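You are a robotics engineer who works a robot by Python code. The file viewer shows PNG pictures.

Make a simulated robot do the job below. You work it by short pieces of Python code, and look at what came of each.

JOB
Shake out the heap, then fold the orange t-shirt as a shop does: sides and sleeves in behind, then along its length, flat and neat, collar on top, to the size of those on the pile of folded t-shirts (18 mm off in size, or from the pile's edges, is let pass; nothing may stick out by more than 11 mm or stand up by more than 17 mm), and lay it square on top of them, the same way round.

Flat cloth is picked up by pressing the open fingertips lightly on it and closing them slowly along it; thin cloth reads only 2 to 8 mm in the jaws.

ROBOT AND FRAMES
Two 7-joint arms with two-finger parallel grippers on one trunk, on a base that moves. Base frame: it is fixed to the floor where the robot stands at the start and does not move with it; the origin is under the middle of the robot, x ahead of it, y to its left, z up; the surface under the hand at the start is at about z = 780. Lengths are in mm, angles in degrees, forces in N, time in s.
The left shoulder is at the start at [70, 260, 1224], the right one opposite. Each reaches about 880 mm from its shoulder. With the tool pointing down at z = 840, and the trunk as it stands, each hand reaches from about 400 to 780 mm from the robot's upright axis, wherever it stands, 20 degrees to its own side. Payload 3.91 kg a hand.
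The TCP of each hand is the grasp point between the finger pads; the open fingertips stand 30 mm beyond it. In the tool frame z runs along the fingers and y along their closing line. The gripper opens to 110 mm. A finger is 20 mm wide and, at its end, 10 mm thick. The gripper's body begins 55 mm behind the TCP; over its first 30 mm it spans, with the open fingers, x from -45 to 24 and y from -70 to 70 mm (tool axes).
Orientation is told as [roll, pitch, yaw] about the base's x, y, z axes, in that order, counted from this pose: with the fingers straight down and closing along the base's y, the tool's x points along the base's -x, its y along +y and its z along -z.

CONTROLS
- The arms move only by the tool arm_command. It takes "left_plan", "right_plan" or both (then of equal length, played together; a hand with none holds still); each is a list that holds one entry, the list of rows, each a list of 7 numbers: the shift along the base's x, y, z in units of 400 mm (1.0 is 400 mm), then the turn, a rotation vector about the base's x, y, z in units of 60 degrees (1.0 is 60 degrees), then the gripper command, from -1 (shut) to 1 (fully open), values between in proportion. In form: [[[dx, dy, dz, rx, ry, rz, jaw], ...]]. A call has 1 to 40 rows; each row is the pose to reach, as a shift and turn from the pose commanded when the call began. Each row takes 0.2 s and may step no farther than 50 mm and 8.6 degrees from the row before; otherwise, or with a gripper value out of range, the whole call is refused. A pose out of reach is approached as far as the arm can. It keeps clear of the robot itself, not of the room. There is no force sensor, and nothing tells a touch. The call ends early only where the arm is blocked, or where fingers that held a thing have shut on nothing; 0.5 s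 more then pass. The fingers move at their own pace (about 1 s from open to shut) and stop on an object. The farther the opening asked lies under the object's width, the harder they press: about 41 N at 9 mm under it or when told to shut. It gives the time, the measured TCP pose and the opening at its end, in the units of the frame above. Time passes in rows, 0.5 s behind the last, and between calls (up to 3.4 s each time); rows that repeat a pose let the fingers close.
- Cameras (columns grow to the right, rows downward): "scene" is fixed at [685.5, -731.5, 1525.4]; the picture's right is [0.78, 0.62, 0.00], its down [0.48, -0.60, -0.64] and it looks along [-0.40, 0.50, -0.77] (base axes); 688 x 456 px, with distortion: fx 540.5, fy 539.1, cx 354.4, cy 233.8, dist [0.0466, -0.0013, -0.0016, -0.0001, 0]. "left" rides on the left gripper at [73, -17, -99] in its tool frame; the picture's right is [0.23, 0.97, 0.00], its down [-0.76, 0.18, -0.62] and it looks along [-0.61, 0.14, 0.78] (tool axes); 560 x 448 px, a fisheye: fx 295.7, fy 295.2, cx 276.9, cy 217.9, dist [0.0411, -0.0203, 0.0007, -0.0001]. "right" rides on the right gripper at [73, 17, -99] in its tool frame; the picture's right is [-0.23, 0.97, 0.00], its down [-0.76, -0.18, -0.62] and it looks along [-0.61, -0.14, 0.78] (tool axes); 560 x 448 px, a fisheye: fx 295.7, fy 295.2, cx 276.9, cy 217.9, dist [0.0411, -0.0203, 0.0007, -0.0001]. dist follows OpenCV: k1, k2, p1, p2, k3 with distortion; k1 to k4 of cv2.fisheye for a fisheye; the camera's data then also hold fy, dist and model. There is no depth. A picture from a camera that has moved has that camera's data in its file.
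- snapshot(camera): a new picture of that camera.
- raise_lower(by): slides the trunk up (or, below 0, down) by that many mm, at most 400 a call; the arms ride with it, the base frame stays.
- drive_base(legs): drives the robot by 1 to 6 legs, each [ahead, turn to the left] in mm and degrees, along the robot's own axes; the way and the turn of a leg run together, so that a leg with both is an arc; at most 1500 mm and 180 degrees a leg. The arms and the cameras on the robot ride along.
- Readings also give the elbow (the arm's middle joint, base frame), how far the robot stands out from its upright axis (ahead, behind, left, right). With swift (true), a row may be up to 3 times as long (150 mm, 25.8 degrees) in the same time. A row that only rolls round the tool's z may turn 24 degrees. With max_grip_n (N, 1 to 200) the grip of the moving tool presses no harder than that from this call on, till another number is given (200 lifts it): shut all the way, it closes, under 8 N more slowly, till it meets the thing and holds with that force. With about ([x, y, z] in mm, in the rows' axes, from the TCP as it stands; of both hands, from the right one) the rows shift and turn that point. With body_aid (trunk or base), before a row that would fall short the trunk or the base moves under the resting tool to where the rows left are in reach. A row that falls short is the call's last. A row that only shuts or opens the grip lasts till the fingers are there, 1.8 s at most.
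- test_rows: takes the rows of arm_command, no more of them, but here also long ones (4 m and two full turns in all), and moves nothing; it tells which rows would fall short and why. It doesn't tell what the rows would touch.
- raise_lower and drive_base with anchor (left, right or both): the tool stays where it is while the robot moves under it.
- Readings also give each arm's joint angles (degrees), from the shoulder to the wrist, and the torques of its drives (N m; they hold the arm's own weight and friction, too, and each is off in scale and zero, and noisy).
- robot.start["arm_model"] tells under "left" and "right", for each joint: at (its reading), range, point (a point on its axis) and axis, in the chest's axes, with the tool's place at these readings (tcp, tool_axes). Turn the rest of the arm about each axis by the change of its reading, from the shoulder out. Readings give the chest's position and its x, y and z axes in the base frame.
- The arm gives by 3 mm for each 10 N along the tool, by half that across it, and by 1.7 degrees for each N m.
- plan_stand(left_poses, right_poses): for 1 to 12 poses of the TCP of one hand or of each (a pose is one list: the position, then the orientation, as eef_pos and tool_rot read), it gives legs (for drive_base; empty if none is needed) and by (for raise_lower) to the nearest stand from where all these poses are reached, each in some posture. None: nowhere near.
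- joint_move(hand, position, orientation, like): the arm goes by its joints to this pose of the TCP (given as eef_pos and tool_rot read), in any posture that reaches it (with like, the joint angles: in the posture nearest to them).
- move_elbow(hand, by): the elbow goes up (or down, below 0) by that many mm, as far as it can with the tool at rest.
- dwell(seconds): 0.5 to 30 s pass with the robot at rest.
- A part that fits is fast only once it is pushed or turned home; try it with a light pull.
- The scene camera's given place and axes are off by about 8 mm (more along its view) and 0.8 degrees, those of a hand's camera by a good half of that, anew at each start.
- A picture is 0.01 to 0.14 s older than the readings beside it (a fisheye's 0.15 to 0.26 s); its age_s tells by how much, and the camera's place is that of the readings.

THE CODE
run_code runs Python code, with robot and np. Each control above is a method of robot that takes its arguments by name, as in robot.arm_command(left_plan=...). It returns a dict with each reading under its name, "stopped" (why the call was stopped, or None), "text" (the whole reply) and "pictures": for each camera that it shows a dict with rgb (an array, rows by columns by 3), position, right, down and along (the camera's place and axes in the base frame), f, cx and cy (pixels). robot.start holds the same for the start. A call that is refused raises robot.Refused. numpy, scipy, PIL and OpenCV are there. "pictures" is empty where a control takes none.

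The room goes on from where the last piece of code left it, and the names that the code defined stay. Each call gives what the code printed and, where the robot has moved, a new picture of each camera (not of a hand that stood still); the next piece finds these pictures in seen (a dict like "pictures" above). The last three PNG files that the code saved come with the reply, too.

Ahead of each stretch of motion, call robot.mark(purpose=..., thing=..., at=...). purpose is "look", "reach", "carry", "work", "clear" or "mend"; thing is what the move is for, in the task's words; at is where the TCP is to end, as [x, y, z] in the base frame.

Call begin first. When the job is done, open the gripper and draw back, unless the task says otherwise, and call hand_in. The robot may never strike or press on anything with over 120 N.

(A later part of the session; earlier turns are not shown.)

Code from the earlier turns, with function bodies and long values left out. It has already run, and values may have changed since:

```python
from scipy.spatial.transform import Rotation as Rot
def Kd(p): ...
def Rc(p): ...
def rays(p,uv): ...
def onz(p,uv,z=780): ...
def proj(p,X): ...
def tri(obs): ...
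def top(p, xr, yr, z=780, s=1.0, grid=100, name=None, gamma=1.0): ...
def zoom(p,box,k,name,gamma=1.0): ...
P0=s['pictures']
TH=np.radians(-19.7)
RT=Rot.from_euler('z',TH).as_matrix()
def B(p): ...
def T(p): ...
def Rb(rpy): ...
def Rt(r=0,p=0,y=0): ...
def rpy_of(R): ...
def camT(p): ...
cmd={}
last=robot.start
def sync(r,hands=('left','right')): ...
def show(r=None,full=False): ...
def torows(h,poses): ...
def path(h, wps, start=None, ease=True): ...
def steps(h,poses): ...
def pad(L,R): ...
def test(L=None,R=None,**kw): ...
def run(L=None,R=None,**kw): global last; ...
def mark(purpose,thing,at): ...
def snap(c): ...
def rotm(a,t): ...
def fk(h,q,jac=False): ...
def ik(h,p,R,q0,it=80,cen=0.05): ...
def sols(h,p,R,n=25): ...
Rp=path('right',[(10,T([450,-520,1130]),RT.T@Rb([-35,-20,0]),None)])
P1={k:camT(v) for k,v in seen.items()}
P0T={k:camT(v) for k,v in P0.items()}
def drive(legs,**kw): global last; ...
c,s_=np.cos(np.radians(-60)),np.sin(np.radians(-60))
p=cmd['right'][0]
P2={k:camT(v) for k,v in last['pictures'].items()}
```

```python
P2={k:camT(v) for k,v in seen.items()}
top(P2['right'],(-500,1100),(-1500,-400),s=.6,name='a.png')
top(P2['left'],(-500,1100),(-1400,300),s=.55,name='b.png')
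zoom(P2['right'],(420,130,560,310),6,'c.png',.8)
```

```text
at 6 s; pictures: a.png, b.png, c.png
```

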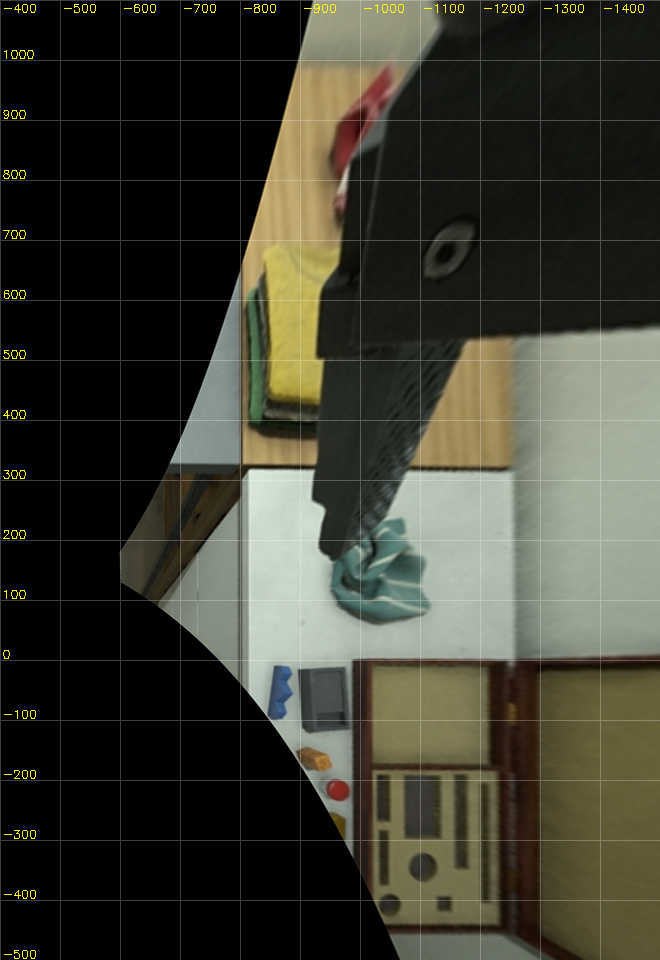

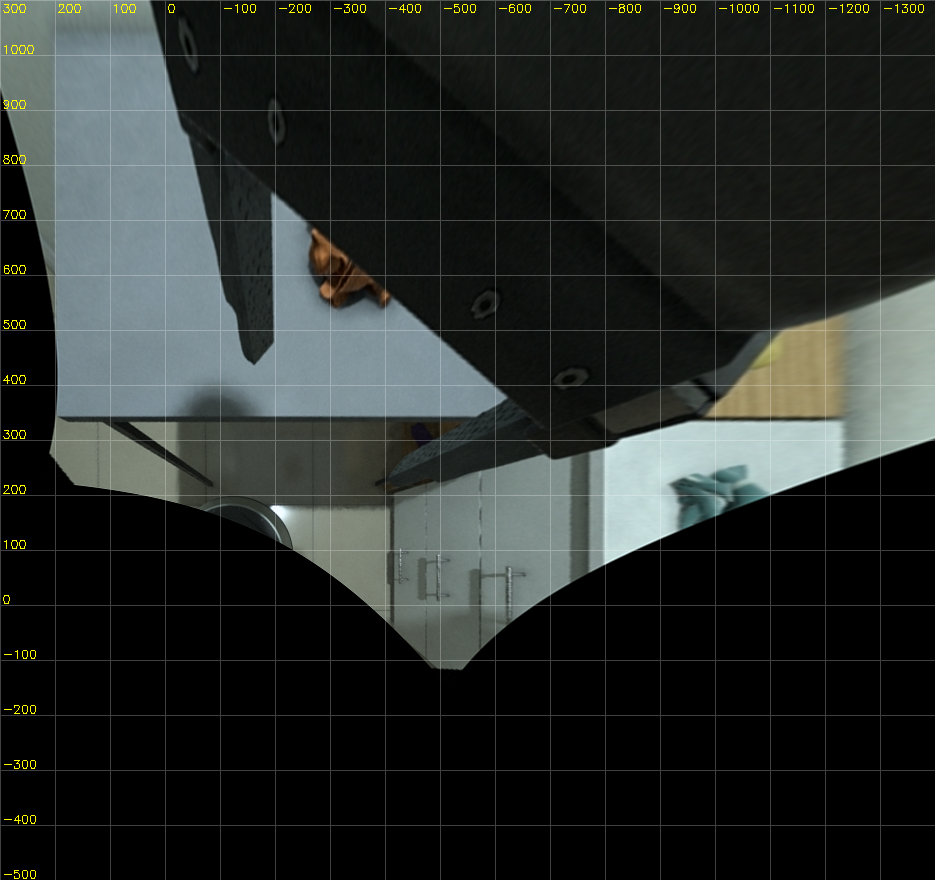

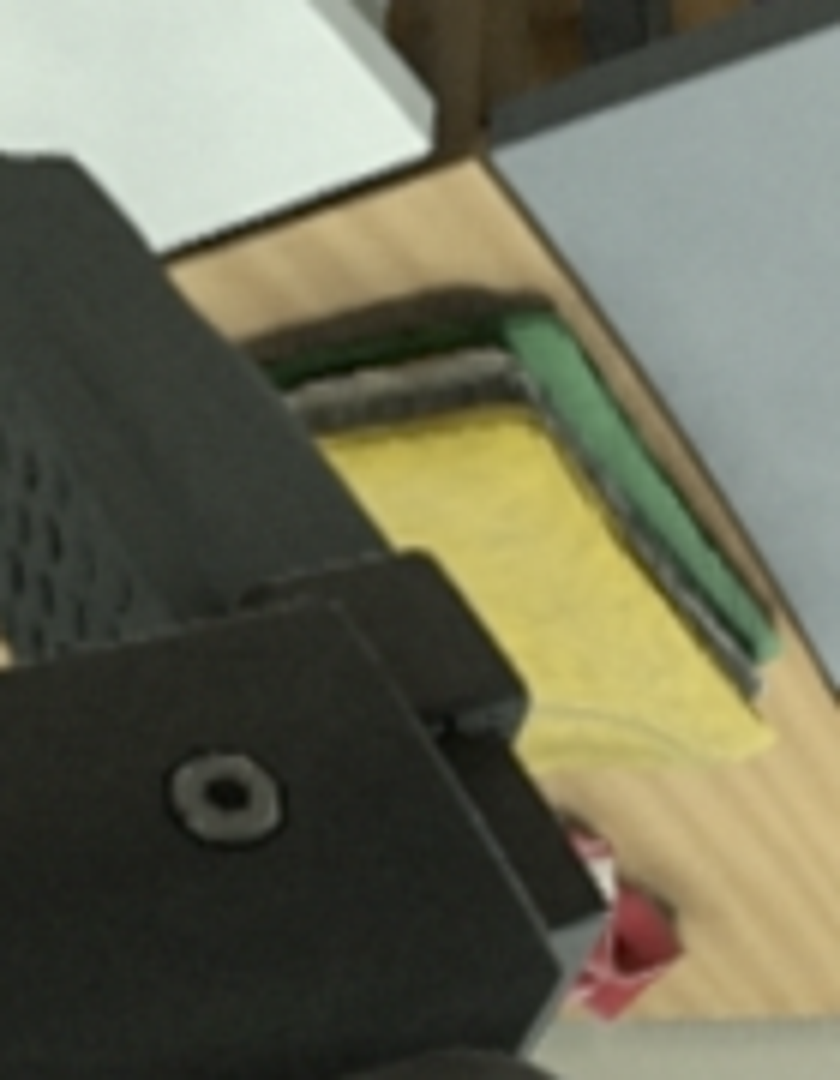

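```python
def basepose(r=None):
    b=(r or last)['robot x, y, heading'];return T([b[0],b[1],0]),b[2]-np.degrees(TH)
def Rz(a): return Rot.from_euler('z',a,degrees=True).as_matrix()
def rob(p,rpy):
    o,hd=basepose();return o+Rz(hd)@np.array(p,float),Rz(hd)@Rb(rpy)
Lp=path('left',[(10,*rob([470,130,1040],[0,0,-30]),None)])
Rp=path('right',[(10,*rob([470,-350,1080],[0,0,0]),None)])
test(Lp,Rp);
for a,b in(((258,151),(317,348)),((297,188),(366,358)),((203,116),(257,376)),((177,134),(246,410)),((216,188),(294,386))):
    print(tri([(P0T['right'],a),(P0T['scene'],b)]))
```

```text
left 10 max step (np.float64(35.0), np.float64(4.5))
right 10 max step (np.float64(26.1), np.float64(5.9))
left hand would fall short: row 7, 8, 9, 10 (row 7: joint 3, 7 at its end (1 is at the shoulder); short by 31.0 mm and 4.0 degrees; another posture of the arm reaches the last pose; with body_aid the robot looks for a place from which the rows are in reach)
(array([ 549.42118264, -314.84783123,  828.52297139]), [6.5, 6.5])
(array([ 598.76546056, -261.08312625,  824.53574239]), [4.6, 4.6])
(array([ 523.3559806 , -396.39040988,  787.57849236]), [1.0, 1.0])
(array([ 556.00555779, -432.99250517,  778.80663761]), [3.8, 3.8])
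(array([ 592.91541615, -367.0670375 ,  849.89910657]), [1.6, 1.6])
at 6 s; pictures: scene
```

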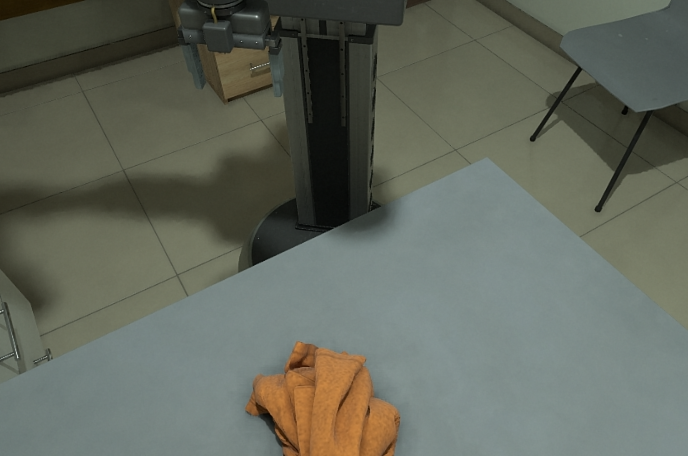

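```python
Rp=path('right',[(9,*rob([470,-350,1080],[0,0,0]),None)])
goal=np.array([70,-400,0.]);o,hd=basepose();d=goal-o;a=np.degrees(np.arctan2(d[1],d[0]))
mark('reach','heap (orange t-shirt), passing the pile',goal+Rz(-20)@np.array([470,-350,1080]))
run(None,Rp)
drive([[0,a-hd],[float(np.linalg.norm(d)),0],[0,-20-a]]);show()
```

```text
left pos [ 347.2 -569.4 1053.1] rpy [  0.1   0.  -20.8] w 110.0 | cmd [ 347.2 -569.4 1053.1] q [124.3, -10.9, -101.6, 120.6, -56.9, 19.9, -136.1] elbow [ 481. -397. 1425.]
right pos [ 381.7 -906.6 1079.8] rpy [  0.1  -0.2 -21.3] w 110.0 | cmd [ 381.7 -906.6 1079.8] q [-43.6, 137.0, 43.1, 116.9, -64.8, 23.2, 155.9] elbow [ 163. -984. 1419.]
t 15.0 stopped None base [  75.1 -407.3] -20.8 chest z 1224.0
at 15 s; pictures: scene, right, left
```

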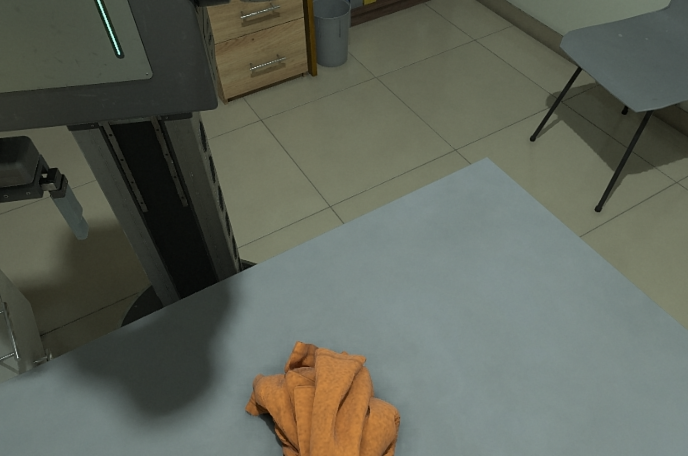

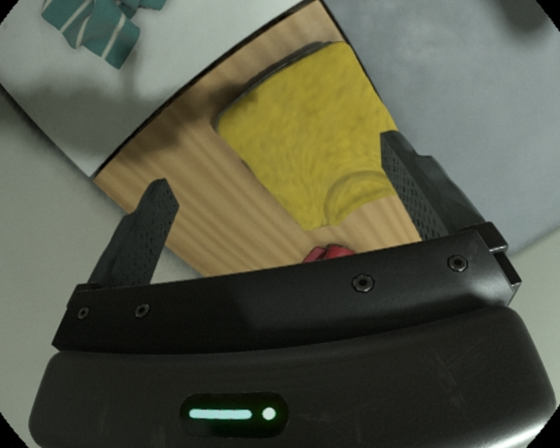

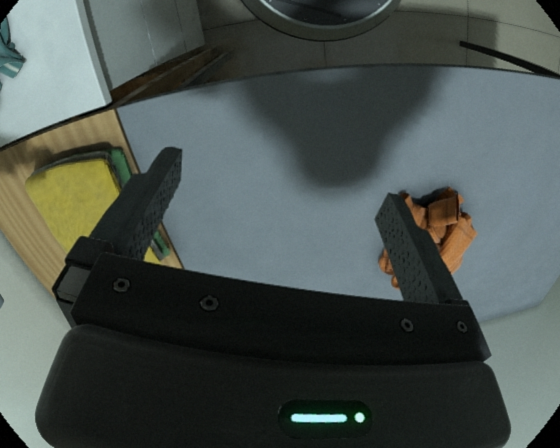

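```python
P3={k:camT(v) for k,v in seen.items()}
def avg(c,n=4):
    ps=[snap(c) for i in range(n)];p=ps[0];p['rgb']=np.mean([q['rgb'] for q in ps],0).round().astype(np.uint8);return p
P3['right']=avg('right');P3['left']=avg('left')
zoom(P3['right'],(190,0,440,260),4,'a.png',.8)
zoom(P3['left'],(0,90,200,290),5,'b.png',.7)
top(P3['right'],(300,700),(-1100,-750),z=822,s=2.5,grid=50,name='c.png',gamma=.8);
```

```text
at 15 s; pictures: a.png, b.png, c.png
```

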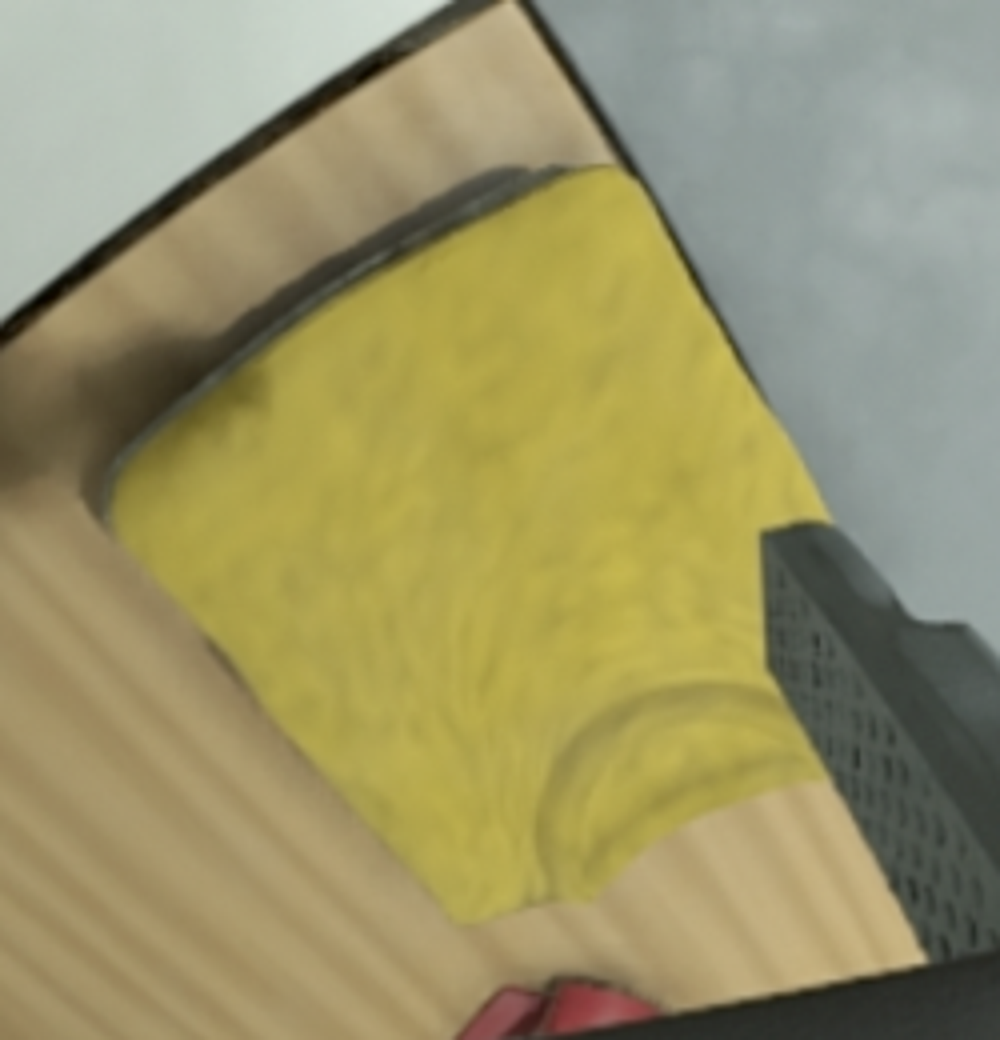

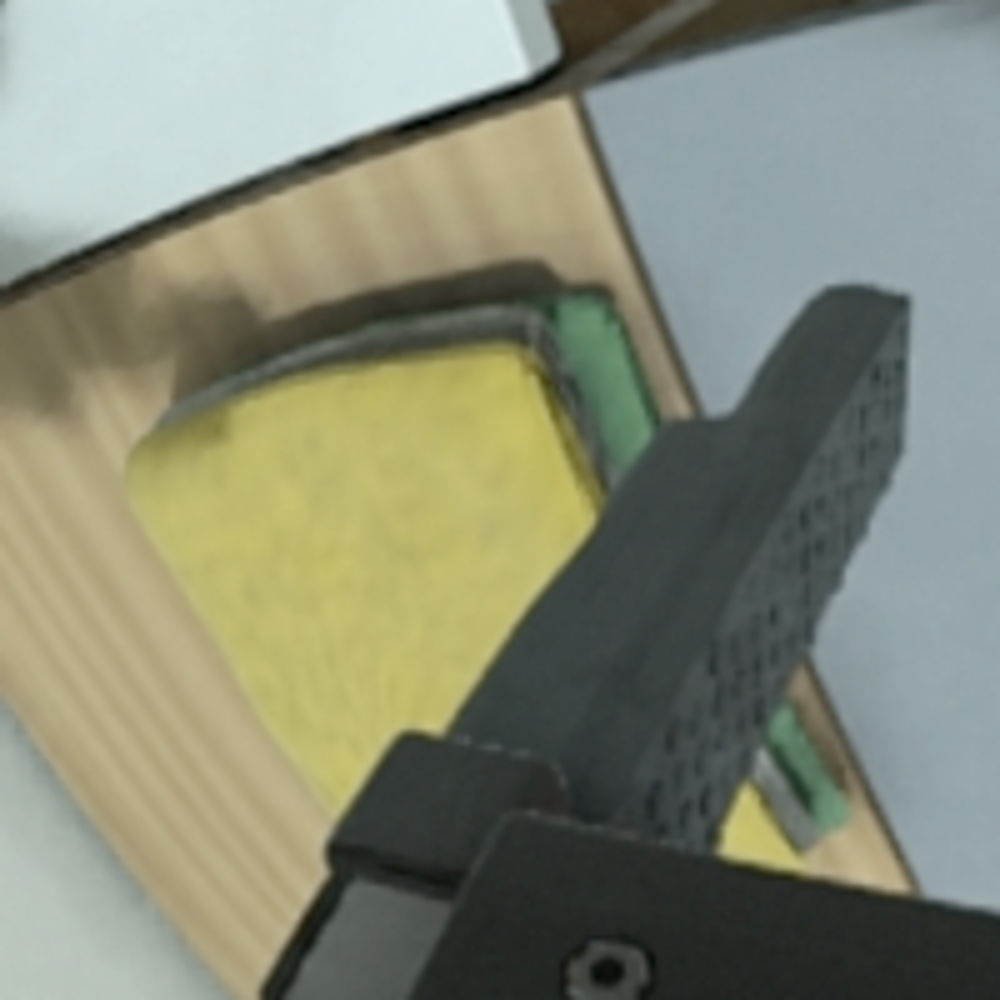

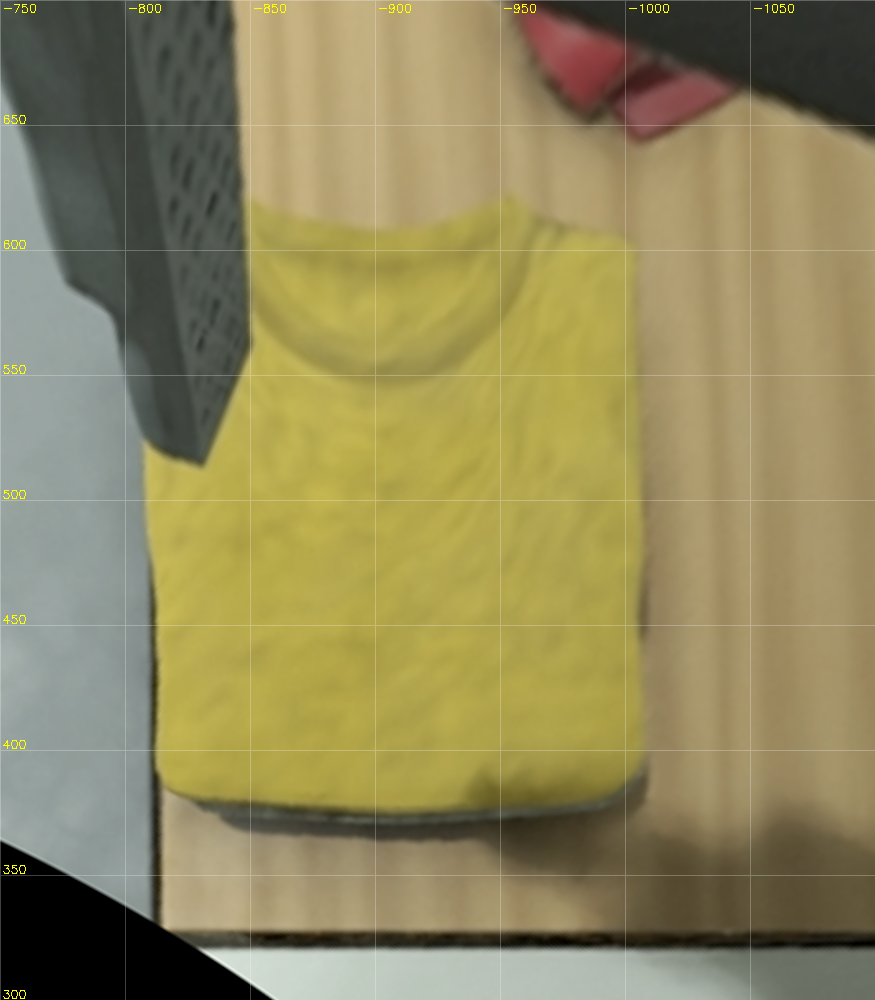

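```python
def z2(box,k,xy): return (box[0]+(xy[0]+.5)/k-.5,box[1]+(xy[1]+.5)/k-.5)
bR=(190,0);bL=(0,90);b2=(420,130)
print('pile near-left',tri([(P3['right'],z2(bR,4,(630,175))),(P3['left'],z2(bL,5,(520,350))),(P2['right'],z2(b2,6,(530,415)))]))
print('pile near-right',tri([(P3['right'],z2(bR,4,(112,490))),(P3['left'],z2(bL,5,(128,462)))]))
print('wood corner',tri([(P3['right'],z2(bR,4,(513,0))),(P3['left'],z2(bL,5,(570,95))),(P2['right'],z2(b2,6,(472,158)))]))
top(P3['left'],(250,750),(-1150,-700),z=835,s=2,grid=50,name='a.png',gamma=.8)
top(P2['right'],(250,750),(-1150,-700),z=835,s=2,grid=50,name='b.png',gamma=.8)
top(P3['right'],(250,750),(-1150,-700),z=835,s=2,grid=50,name='c.png',gamma=.8);
```

```text
pile near-left (array([ 393.54042038, -814.34512   ,  823.47652295]), [3.9, 5.8, 3.5])
pile near-right (array([ 393.71346318, -997.36115467,  819.74053456]), [8.9, 8.9])
wood corner (array([ 337.65372973, -807.21138964,  767.97244074]), [7.0, 9.2, 4.1])
at 15 s; pictures: a.png, b.png, c.png
```

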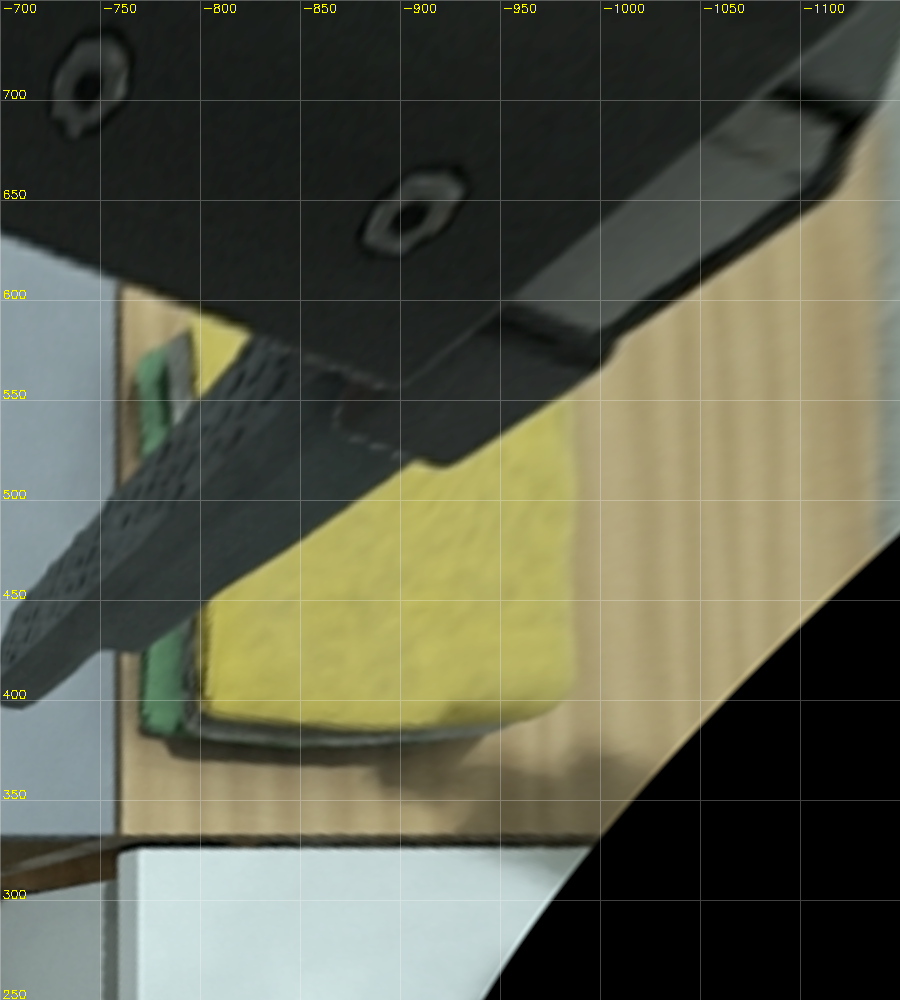

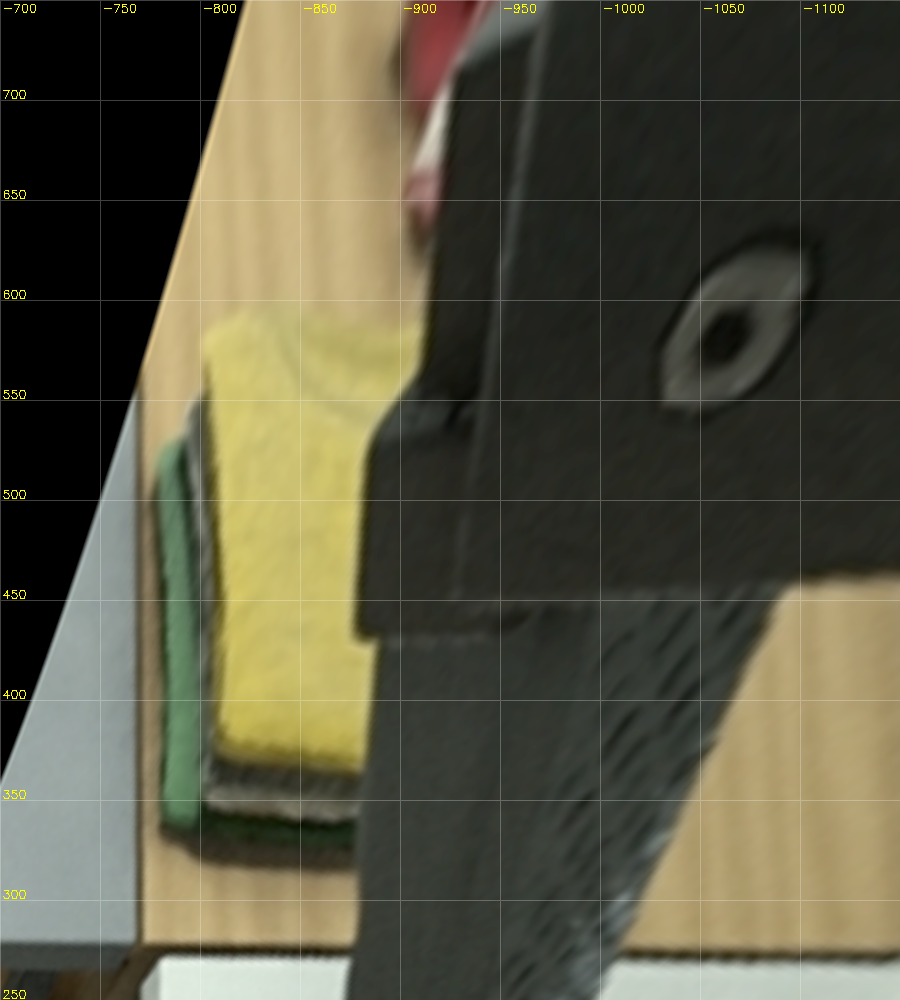

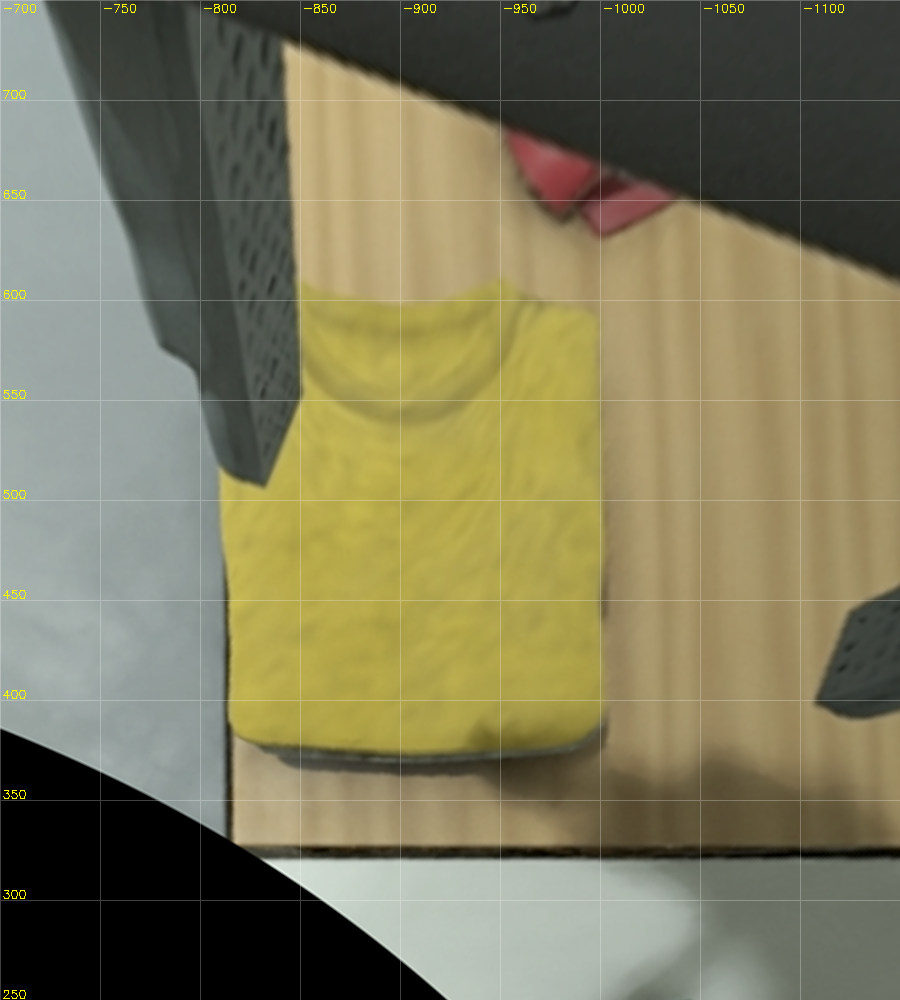

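```python
o,hd=basepose()
mark('reach','heap (orange t-shirt)',[570,-290,960])
drive([[0,-hd]]);show()
def yawpath(h,n,p1,y0,y1,w=None,tilt0=(0,0),tilt1=(0,0)):
    out=[];p0=cmd[h][0];w0=cmd[h][2]
    for i in range(1,n+1):
        s=i/n;k=.2;s=(s*s/(2*k) if s<k else (1-k-(1-s)**2/(2*k) if s>1-k else s-k/2))/(1-k)
        t=np.array(tilt0)*(1-s)+np.array(tilt1)*s
        out.append((p0+(np.array(p1)-p0)*s,Rb([t[0],t[1],0])@np.diag([1,1,1.])@Rz(-(y0+(y1-y0)*s)),w0 if w is None else w0+(w-w0)*s))
    return out
y0=rpy_of(cmd['left'][1])[2]
Lp=yawpath('left',36,[580,-290,980],y0,227,w=70)
print(rpy_of(Lp[-1][1]),rpy_of(Lp[5][1]))
test(Lp);
```

```text
left pos [ 385.2 -462.9 1052.9] rpy [ 0.1  0.  -0.3] w 110.0 | cmd [ 385.2 -462.9 1052.9] q [124.3, -10.8, -101.7, 120.6, -56.9, 19.8, -136.0] elbow [ 450. -255. 1425.]
right pos [ 535.4 -767.1 1079.7] rpy [ 0.1 -0.2 -0.8] w 110.0 | cmd [ 535.4 -767.1 1079.7] q [-43.6, 137.0, 43.0, 117.0, -64.8, 23.2, 156.0] elbow [ 358. -916. 1419.]
t 17.2 stopped None base [  71.  -412.2] -0.5 chest z 1224.0
[   0.    0. -133.] [ 0.          0.         19.43090278]
left 36 max step (np.float64(9.4), np.float64(7.9))
left hand would fall short: row 27, 28, 29, 30, 31, 32, 33, 34, 35, 36 (row 27: joint 3, 7 at its end (1 is at the shoulder); short by 7.0 mm and 165.0 degrees; another posture of the arm reaches the last pose; with body_aid the robot looks for a place from which the rows are in reach)
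at 17 s; pictures: scene, right, left
```

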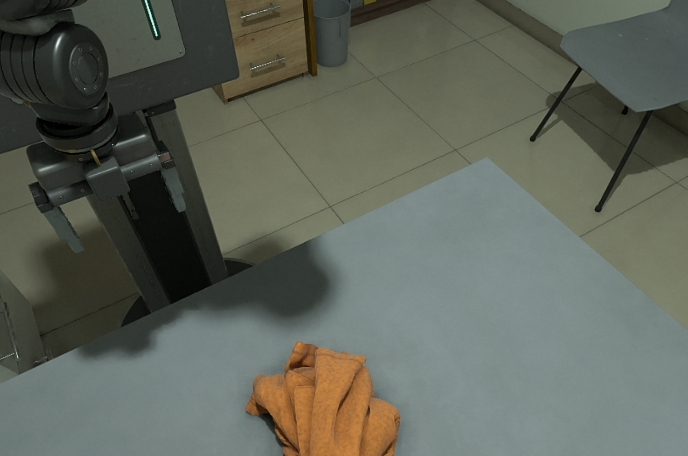

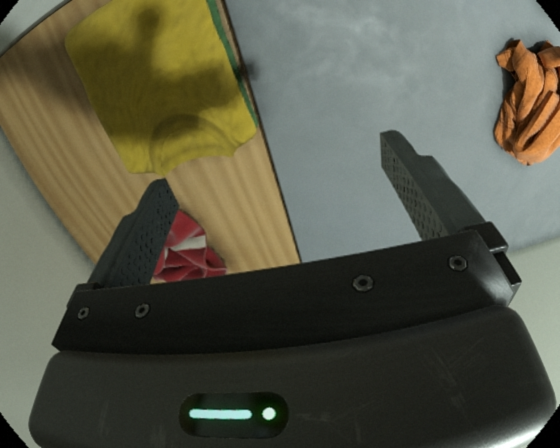

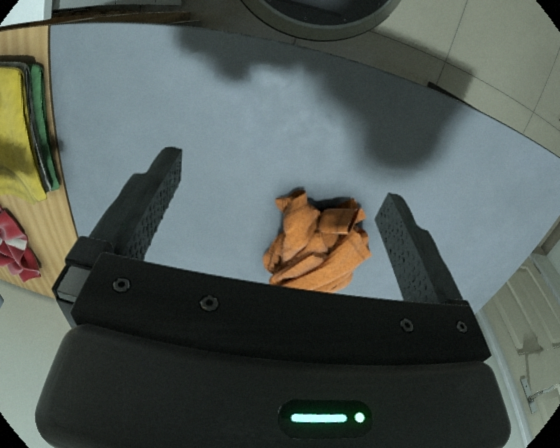

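```python
def torows(h,poses):
    p0,R0_,_=cmd[h];out=[];prev=np.zeros(3)
    for p,R,w in poses:
        rv=Rot.from_matrix(R@R0_.T).as_rotvec(degrees=True);n=np.linalg.norm(rv)
        if n>1:
            alt=rv*(1-360/n)
            if np.linalg.norm(alt-prev)<np.linalg.norm(rv-prev): rv=alt
        prev=rv
        out.append([float(x) for x in(*(B(np.array(p)-p0)/400),*(B(rv)/60),np.clip(w/55-1,-1,1))])
    return out
P4={c:avg(c) for c in('left','right','scene')}
top(P4['left'],(250,1100),(-1150,250),s=.8,name='a.png',gamma=.8)
top(P4['right'],(250,1100),(-1150,250),s=.8,name='b.png',gamma=.8)
zoom(P4['left'],(250,170,390,300),7,'c.png',.8)
```

```text
at 17 s; pictures: a.png, b.png, c.png
```

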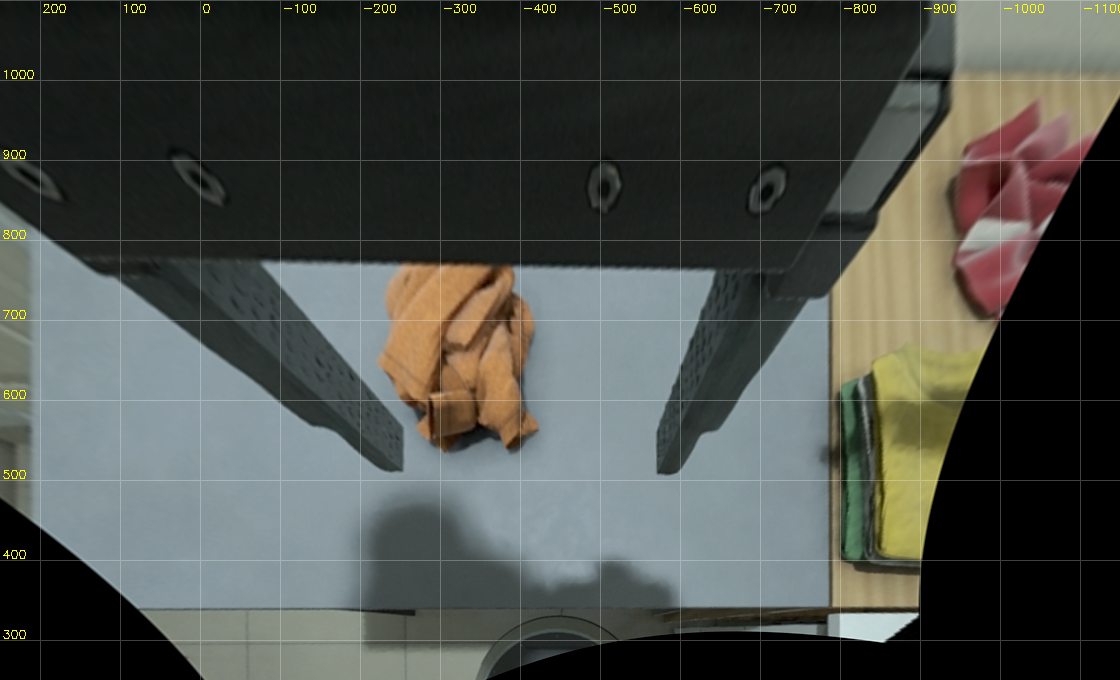

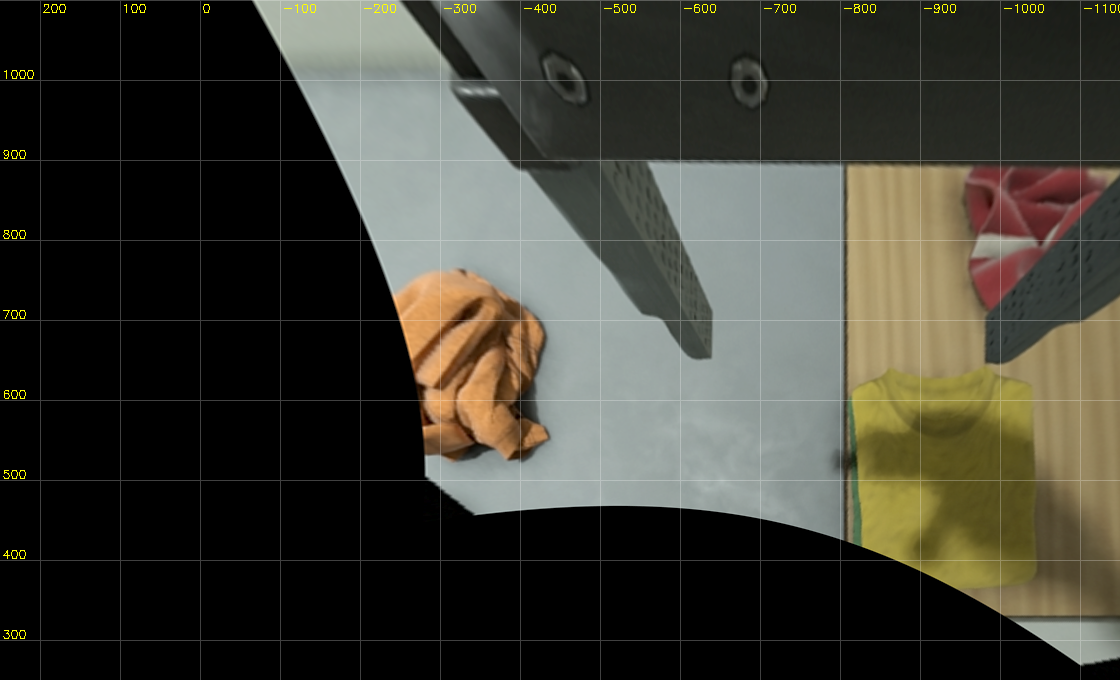

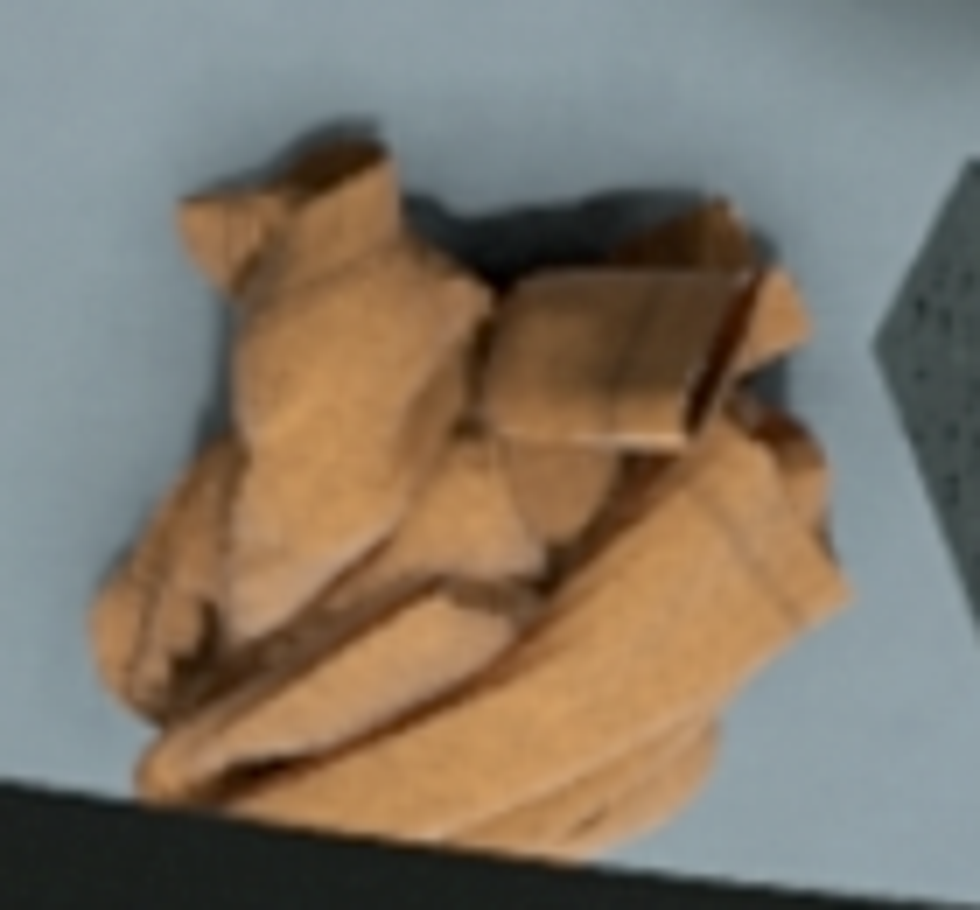

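```python
from scipy.ndimage import map_coordinates, gaussian_filter1d
from scipy.optimize import least_squares
def edgepts(p,kind,a,b,n=14,half=22):
    # kind: F front edge, L left edge, G right edge of the table top (first drop going outward from the table)
    g=p['rgb'].astype(float).mean(2);out=[]
    for t in np.linspace(a,b,n):
        o=np.arange(-half,half,.5)
        if kind=='F': X=np.c_[335-o,np.full_like(o,t)]
        if kind=='L': X=np.c_[np.full_like(o,t),205+o]
        if kind=='G': X=np.c_[np.full_like(o,t),-797-o]
        if kind=='W': X=np.c_[332-o,np.full_like(o,t)]
        uv=proj(p,np.c_[X,np.full(len(o),780)])
        if (uv<3).any() or (uv[:,0]>g.shape[1]-3).any() or (uv[:,1]>g.shape[0]-3).any(): continue
        pr=map_coordinates(g,uv[:,::-1].T,order=3);d=gaussian_filter1d(pr,1.5,order=1)
        i=np.argmin(d) if kind!='L' else np.argmax(abs(d))
        if 2<i<len(o)-3: out.append(uv[i])
    return np.array(out)
E=[('scene',P0T['scene'],'F',-680,190),('scene',P0T['scene'],'L',350,780),
('left',P0T['left'],'F',-200,190),('left',P0T['left'],'L',350,640),
('right',P0T['right'],'G',620,960),('right',P1['right'],'G',720,980),
('left',P2['left'],'F',-540,180),('right',P2['right'],'G',345,600),('right',P2['right'],'W',-920,-820),
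('left',P3['left'],'F',-760,-100),('left',P3['left'],'G',345,420),('left',P3['left'],'W',-1050,-820),
('right',P3['right'],'W',-1200,-830),
('left',P4['left'],'F',-760,40),('left',P4['left'],'G',345,700),('left',P4['left'],'L',520,780),
('right',P4['right'],'G',440,880)]
EP=[]
for c,p,k,a,b in E:
    uv=edgepts(p,k,a,b)
    if len(uv)==0: print(c,k,'none');continue
    X=onz(p,uv);col=0 if k in'FW' else 1
    print(c,k,np.round(X[:,col]));EP.append((c,p,k,uv))
zoom(P4['left'],(130,130,430,250),3,'a.png',.7);zoom(P4['right'],(130,110,430,230),3,'b.png',.7)
for h in('left','right'):
    p=P4[h];tp=T(last[h+'_eef_pos']);R=RT.T@Rb(last[h+'_tool_rot'])
    print(h,np.round(proj(p,[tp+R@np.array([x,y,30]) for y in(-55,55) for x in(10,-10)]),1))
```

```text
scene F [333. 334. 342. 351. 353. 328. 332. 331. 332. 332. 332. 332. 331. 331.]
scene L [206. 206. 206. 206. 206. 205. 205. 205. 205. 205. 204. 203. 203.]
left F [337. 337. 337. 337. 337. 336. 336. 336. 336. 336. 336. 336.]
left L [203. 203. 203. 203. 203. 204. 203. 204. 204. 204. 204. 203. 205. 204.]
right G [-801. -801. -801. -800. -800. -798. -799. -799. -799. -797. -797. -797.
 -796.]
right G [-808. -808. -809. -808. -809. -809. -808. -809. -808. -808. -808. -807.
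 -808. -807.]
left F [343. 343. 343. 343. 344. 344. 344. 344. 344. 344. 344. 344. 344. 344.]
right G [-799. -799. -799. -799. -799. -799. -799. -799. -799. -799. -799.]
right W [325. 325. 325. 325. 326. 326. 326. 326. 326. 326. 326. 327. 327. 326.]
left F [343. 343. 340. 343. 343. 343. 344. 343. 343. 343. 325. 334. 343.]
left G [-791. -791. -792. -791. -791. -792. -791. -791. -792. -791. -791. -791.
 -791. -792.]
left W [344. 339. 343. 343. 343. 343. 344. 343. 343. 343. 343. 343. 343.]
right W [328. 327. 328. 329. 329. 328. 328. 329. 329. 328. 328. 328. 328.]
left F [342. 340. 341. 331. 315. 342. 338. 338. 341. 340. 340. 340.]
left G [-785. -786. -785. -785. -785. -785. -785. -785. -785. -785. -785. -785.
 -786. -785.]
left L [211. 212. 210. 209. 211. 210. 211. 211. 212. 212. 212. 211. 212. 213.]
right G [-804. -804. -804. -803. -803. -804. -804. -804. -804. -804. -804. -803.
 -803. -803.]
left [[168.6 137.2]
 [167.2 172.1]
 [380.7 181.1]
 [366.3 210.4]]
right [[169.8 180.3]
 [184.5 209.8]
 [382.7 135.8]
 [384.2 171. ]]
at 17 s; pictures: a.png, b.png
```

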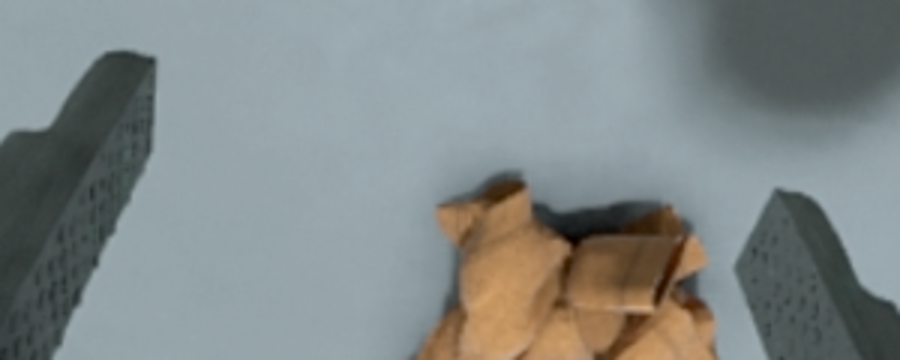

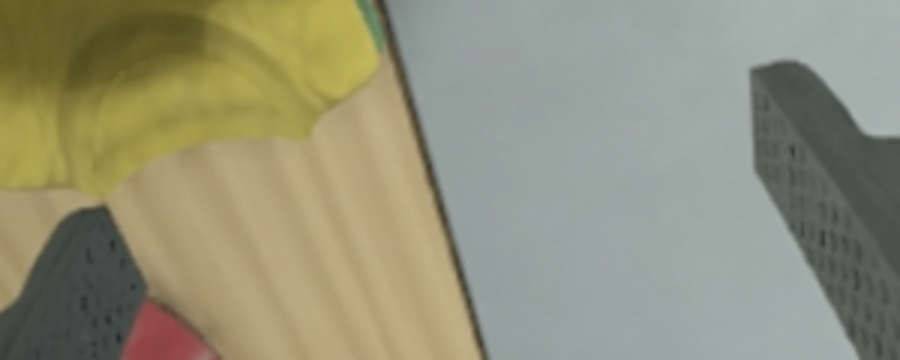

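```python
CI={'left':0,'right':1,'scene':2}
def corr(p,c,x):
    q=dict(p);v=x[6*CI[c]:6*CI[c]+6];M=Rc(p);q['position']=p['position']+v[:3]@M
    M2=Rot.from_rotvec(v[3:],degrees=True).as_matrix()@M;q['right'],q['down'],q['along']=M2;return q
tipobs={'left':[z2((130,130),3,a) for a in((156,58),(153,151),(777,188),(735,267))],
        'right':[z2((130,110),3,a) for a in((106,204),(149,290),(750,69),(755,170))]}
TP={h:(T(last[h+'_eef_pos']),RT.T@Rb(last[h+'_tool_rot'])) for h in tipobs}
# heap points
PTS=[[('left',P4['left'],z2((250,170),7,(180,206))),('scene',P0T['scene'],z2((220,320),5,(127,452))),('right',P0T['right'],z2((150,90),5,(138,225)))],
     [('left',P4['left'],z2((250,170),7,(852,597))),('scene',P0T['scene'],z2((220,320),5,(730,195))),('right',P0T['right'],z2((150,90),5,(736,488)))]]
def res(x):
    zt,b,aF,aL,aG,aW,hw,tz=x[18:26];r=[]
    for c,p,k,uv in EP:
        q=corr(p,c,x);X=onz(q,uv,zt)
        e={'F':X[:,0]-aF-b*X[:,1],'W':X[:,0]-aW-b*X[:,1],'L':X[:,1]-aL+b*X[:,0],'G':X[:,1]-aG+b*X[:,0]}[k]
        r+=list(e/2.5)
    for h in tipobs:
        tp,R=TP[h];q=corr(P4[h],h,x)
        r+=list((proj(q,[tp+R@np.array([a,y,tz]) for y in(-55,55) for a in(hw,-hw)])-tipobs[h]).ravel()/.7)
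    for i,ob in enumerate(PTS):
        for c,p,uv in ob: r+=list((proj(corr(p,c,x),x[26+3*i:29+3*i])[0]-uv)/.8)
    r+=list(x[:12]/np.tile([3,3,3,.4,.4,.4],2))+list(x[12:18]/[5,5,8,.6,.6,.6])+[(zt-780)/5,(hw-9.5)/1,(tz-30)/.5]
    return np.array(r)
x0=np.r_[np.zeros(18),780,0,335,205,-797,333,9.5,30,556,-433,780,598,-261,825]
S=least_squares(res,x0,loss='soft_l1');XC=S.x
print(np.round(XC[:18].reshape(3,6),2),np.round(XC[18:],3));print(np.round(np.percentile(abs(res(XC)),[50,80,95]),2))
print(np.round(np.sqrt(np.diag(np.linalg.inv(S.jac.T@S.jac)))[18:],2))
for c,p,k,uv in EP:
    X=onz(corr(p,c,XC),uv,XC[18]);print(c,k,np.round(np.median(X[:,0 if k in'FW' else 1]),1),end='; ')
```

```text
[[-4.09 -1.25 -8.13 -0.27  0.66  0.11]
 [ 2.67  3.46 -1.73  0.27  0.15 -0.27]
 [-1.24 -2.7   6.33  0.33  0.19 -0.28]] [ 7.81723e+02  3.00000e-03  3.35462e+02  1.94069e+02 -8.00494e+02
  3.36817e+02  9.41500e+00  2.56350e+01  5.57446e+02 -4.33669e+02
  7.85524e+02  5.99556e+02 -2.63778e+02  8.29684e+02]
[0.33 0.68 1.37]
[1.35 0.   0.84 1.1  0.99 1.45 0.2  1.25 1.34 0.98 2.54 1.44 1.04 2.3 ]
scene F 335.0; scene L 191.9; left F 335.0; left L 192.6; right G -801.3; right G -805.6; left F 334.5; right G -801.9; right W 335.1; left F 335.2; left G -801.9; left W 334.0; right W 332.0; left F 335.4; left G -801.5; left L 191.6; right G -803.3;
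at 17 s; pictures: none, as the robot has not moved
```

```python
ZT=781.
RAW=[]
def pic(c,n=3):
    p=avg(c,n);RAW.append((c,p));return corr(p,c,XC)
Lp=yawpath('left',34,[580,-285,950],y0,227,w=70)
r=test(Lp)
if 'short' not in r['text']:
    mark('reach','heap (orange t-shirt)',Lp[-1][0]);run(Lp);show()
```

```text
left 34 max step (np.float64(10.4), np.float64(8.4))
every row is in reach
left pos [ 580.2 -284.4  950.2] rpy [  -0.2    0.2 -133. ] w 71.0 | cmd [ 580. -285.  950.] q [102.2, 16.9, -111.2, 102.5, -70.6, 7.6, 42.2] elbow [ 510.  -72. 1291.]
right pos [ 535.8 -766.3 1079.7] rpy [ 0.1 -0.2 -0.8] w 110.0 | cmd [ 535.4 -767.1 1079.7] q [-43.5, 137.0, 43.1, 117.0, -64.8, 23.3, 155.9] elbow [ 357. -916. 1419.]
t 24.2 stopped None base [  70.9 -412.2] -0.5 chest z 1223.1
at 24 s; pictures: scene, left
```

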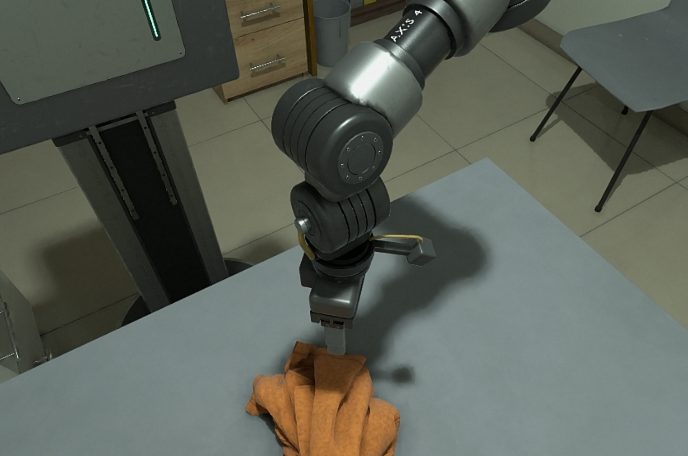

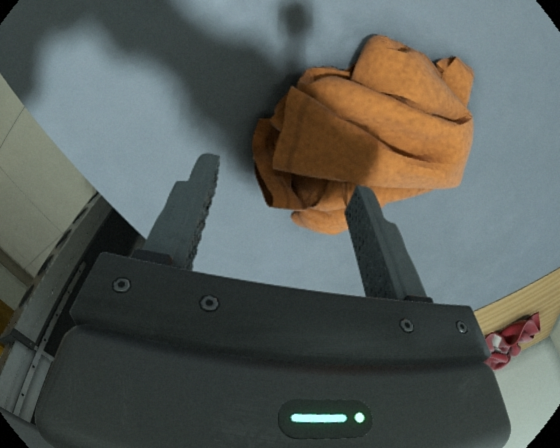

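```python
pl=pic('left');PS=corr(P0T['scene'],'scene',XC);PR0=corr(P0T['right'],'right',XC);PL4=corr(P4['left'],'left',XC)
zoom(pl,(230,20,490,250),4,'a.png',.75)
print(tri([(pl,(290,87)),(PS,(366,358)),(PR0,(297,188))]))
print(tri([(pl,(272,167)),(PS,(317,348)),(PR0,(258,151))]))
```

```text
(array([ 598.69803373, -261.66872964,  829.48638522]), [2.8, 0.5, 2.5])
(array([ 550.4726862 , -314.58533771,  830.78150049]), [2.6, 1.9, 4.2])
at 24 s; pictures: a.png
```

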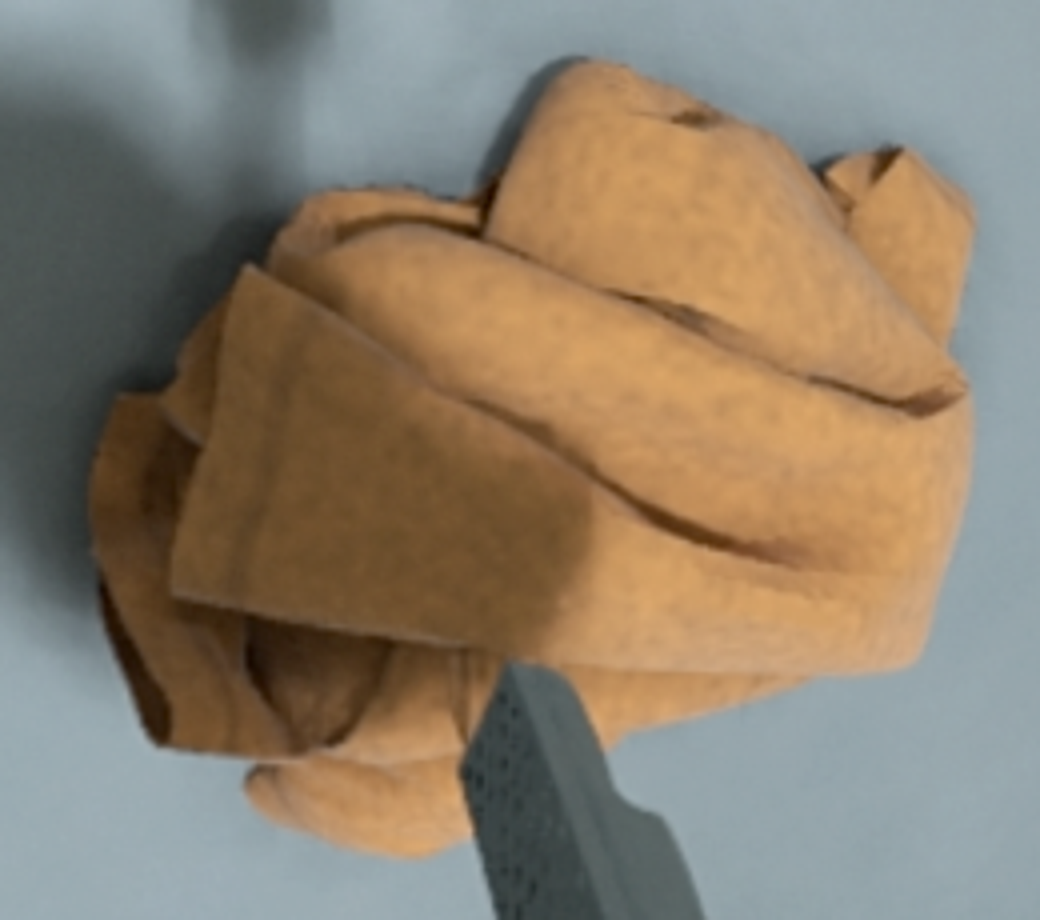

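```python
def tilt(yaw,d,a):
    # hand with this yaw, fingers leaning by a degrees toward the horizontal direction d (angle in table frame)
    ax=np.array([np.sin(np.radians(d)),-np.cos(np.radians(d)),0]);return Rot.from_rotvec(ax*a,degrees=True).as_matrix()@Rb([0,0,yaw])
def tcp(tip,R): return np.array(tip,float)-30*R[:,2]
def hold(n,w=None): return (n,None,None,w)
Rg=tilt(227,-43,35);print(np.round(Rg[:,2],2))
d=np.array([.73,-.68,0]);C=np.array([579,-284,821])+17*d
Lp=path('left',[(6,tcp(C,Rg)-60*Rg[:,2],Rg,60),(5,tcp(C,Rg),None,60)])
r=test(Lp)
if 'short' not in r['text']:
    mark('reach','hem of the orange t-shirt',Lp[-1][0]);run(Lp);show()
```

```text
[ 0.42 -0.39 -0.82]
left 11 max step (np.float64(15.9), np.float64(8.4))
every row is in reach
left pos [ 579.1 -283.6  845.2] rpy [  35.1    0.  -132.9] w 59.0 | cmd [ 578.8 -283.8  845.6] q [78.6, 36.8, -110.4, 115.2, -33.0, -35.1, 16.8] elbow [ 458.   49. 1150.]
right pos [ 535.7 -766.2 1079.9] rpy [ 0.1 -0.2 -0.8] w 110.0 | cmd [ 535.4 -767.1 1079.7] q [-43.6, 137.0, 43.1, 117.0, -64.8, 23.2, 156.0] elbow [ 357. -916. 1419.]
t 26.8 stopped None base [  70.9 -412.2] -0.5 chest z 1223.6
at 27 s; pictures: scene, left
```

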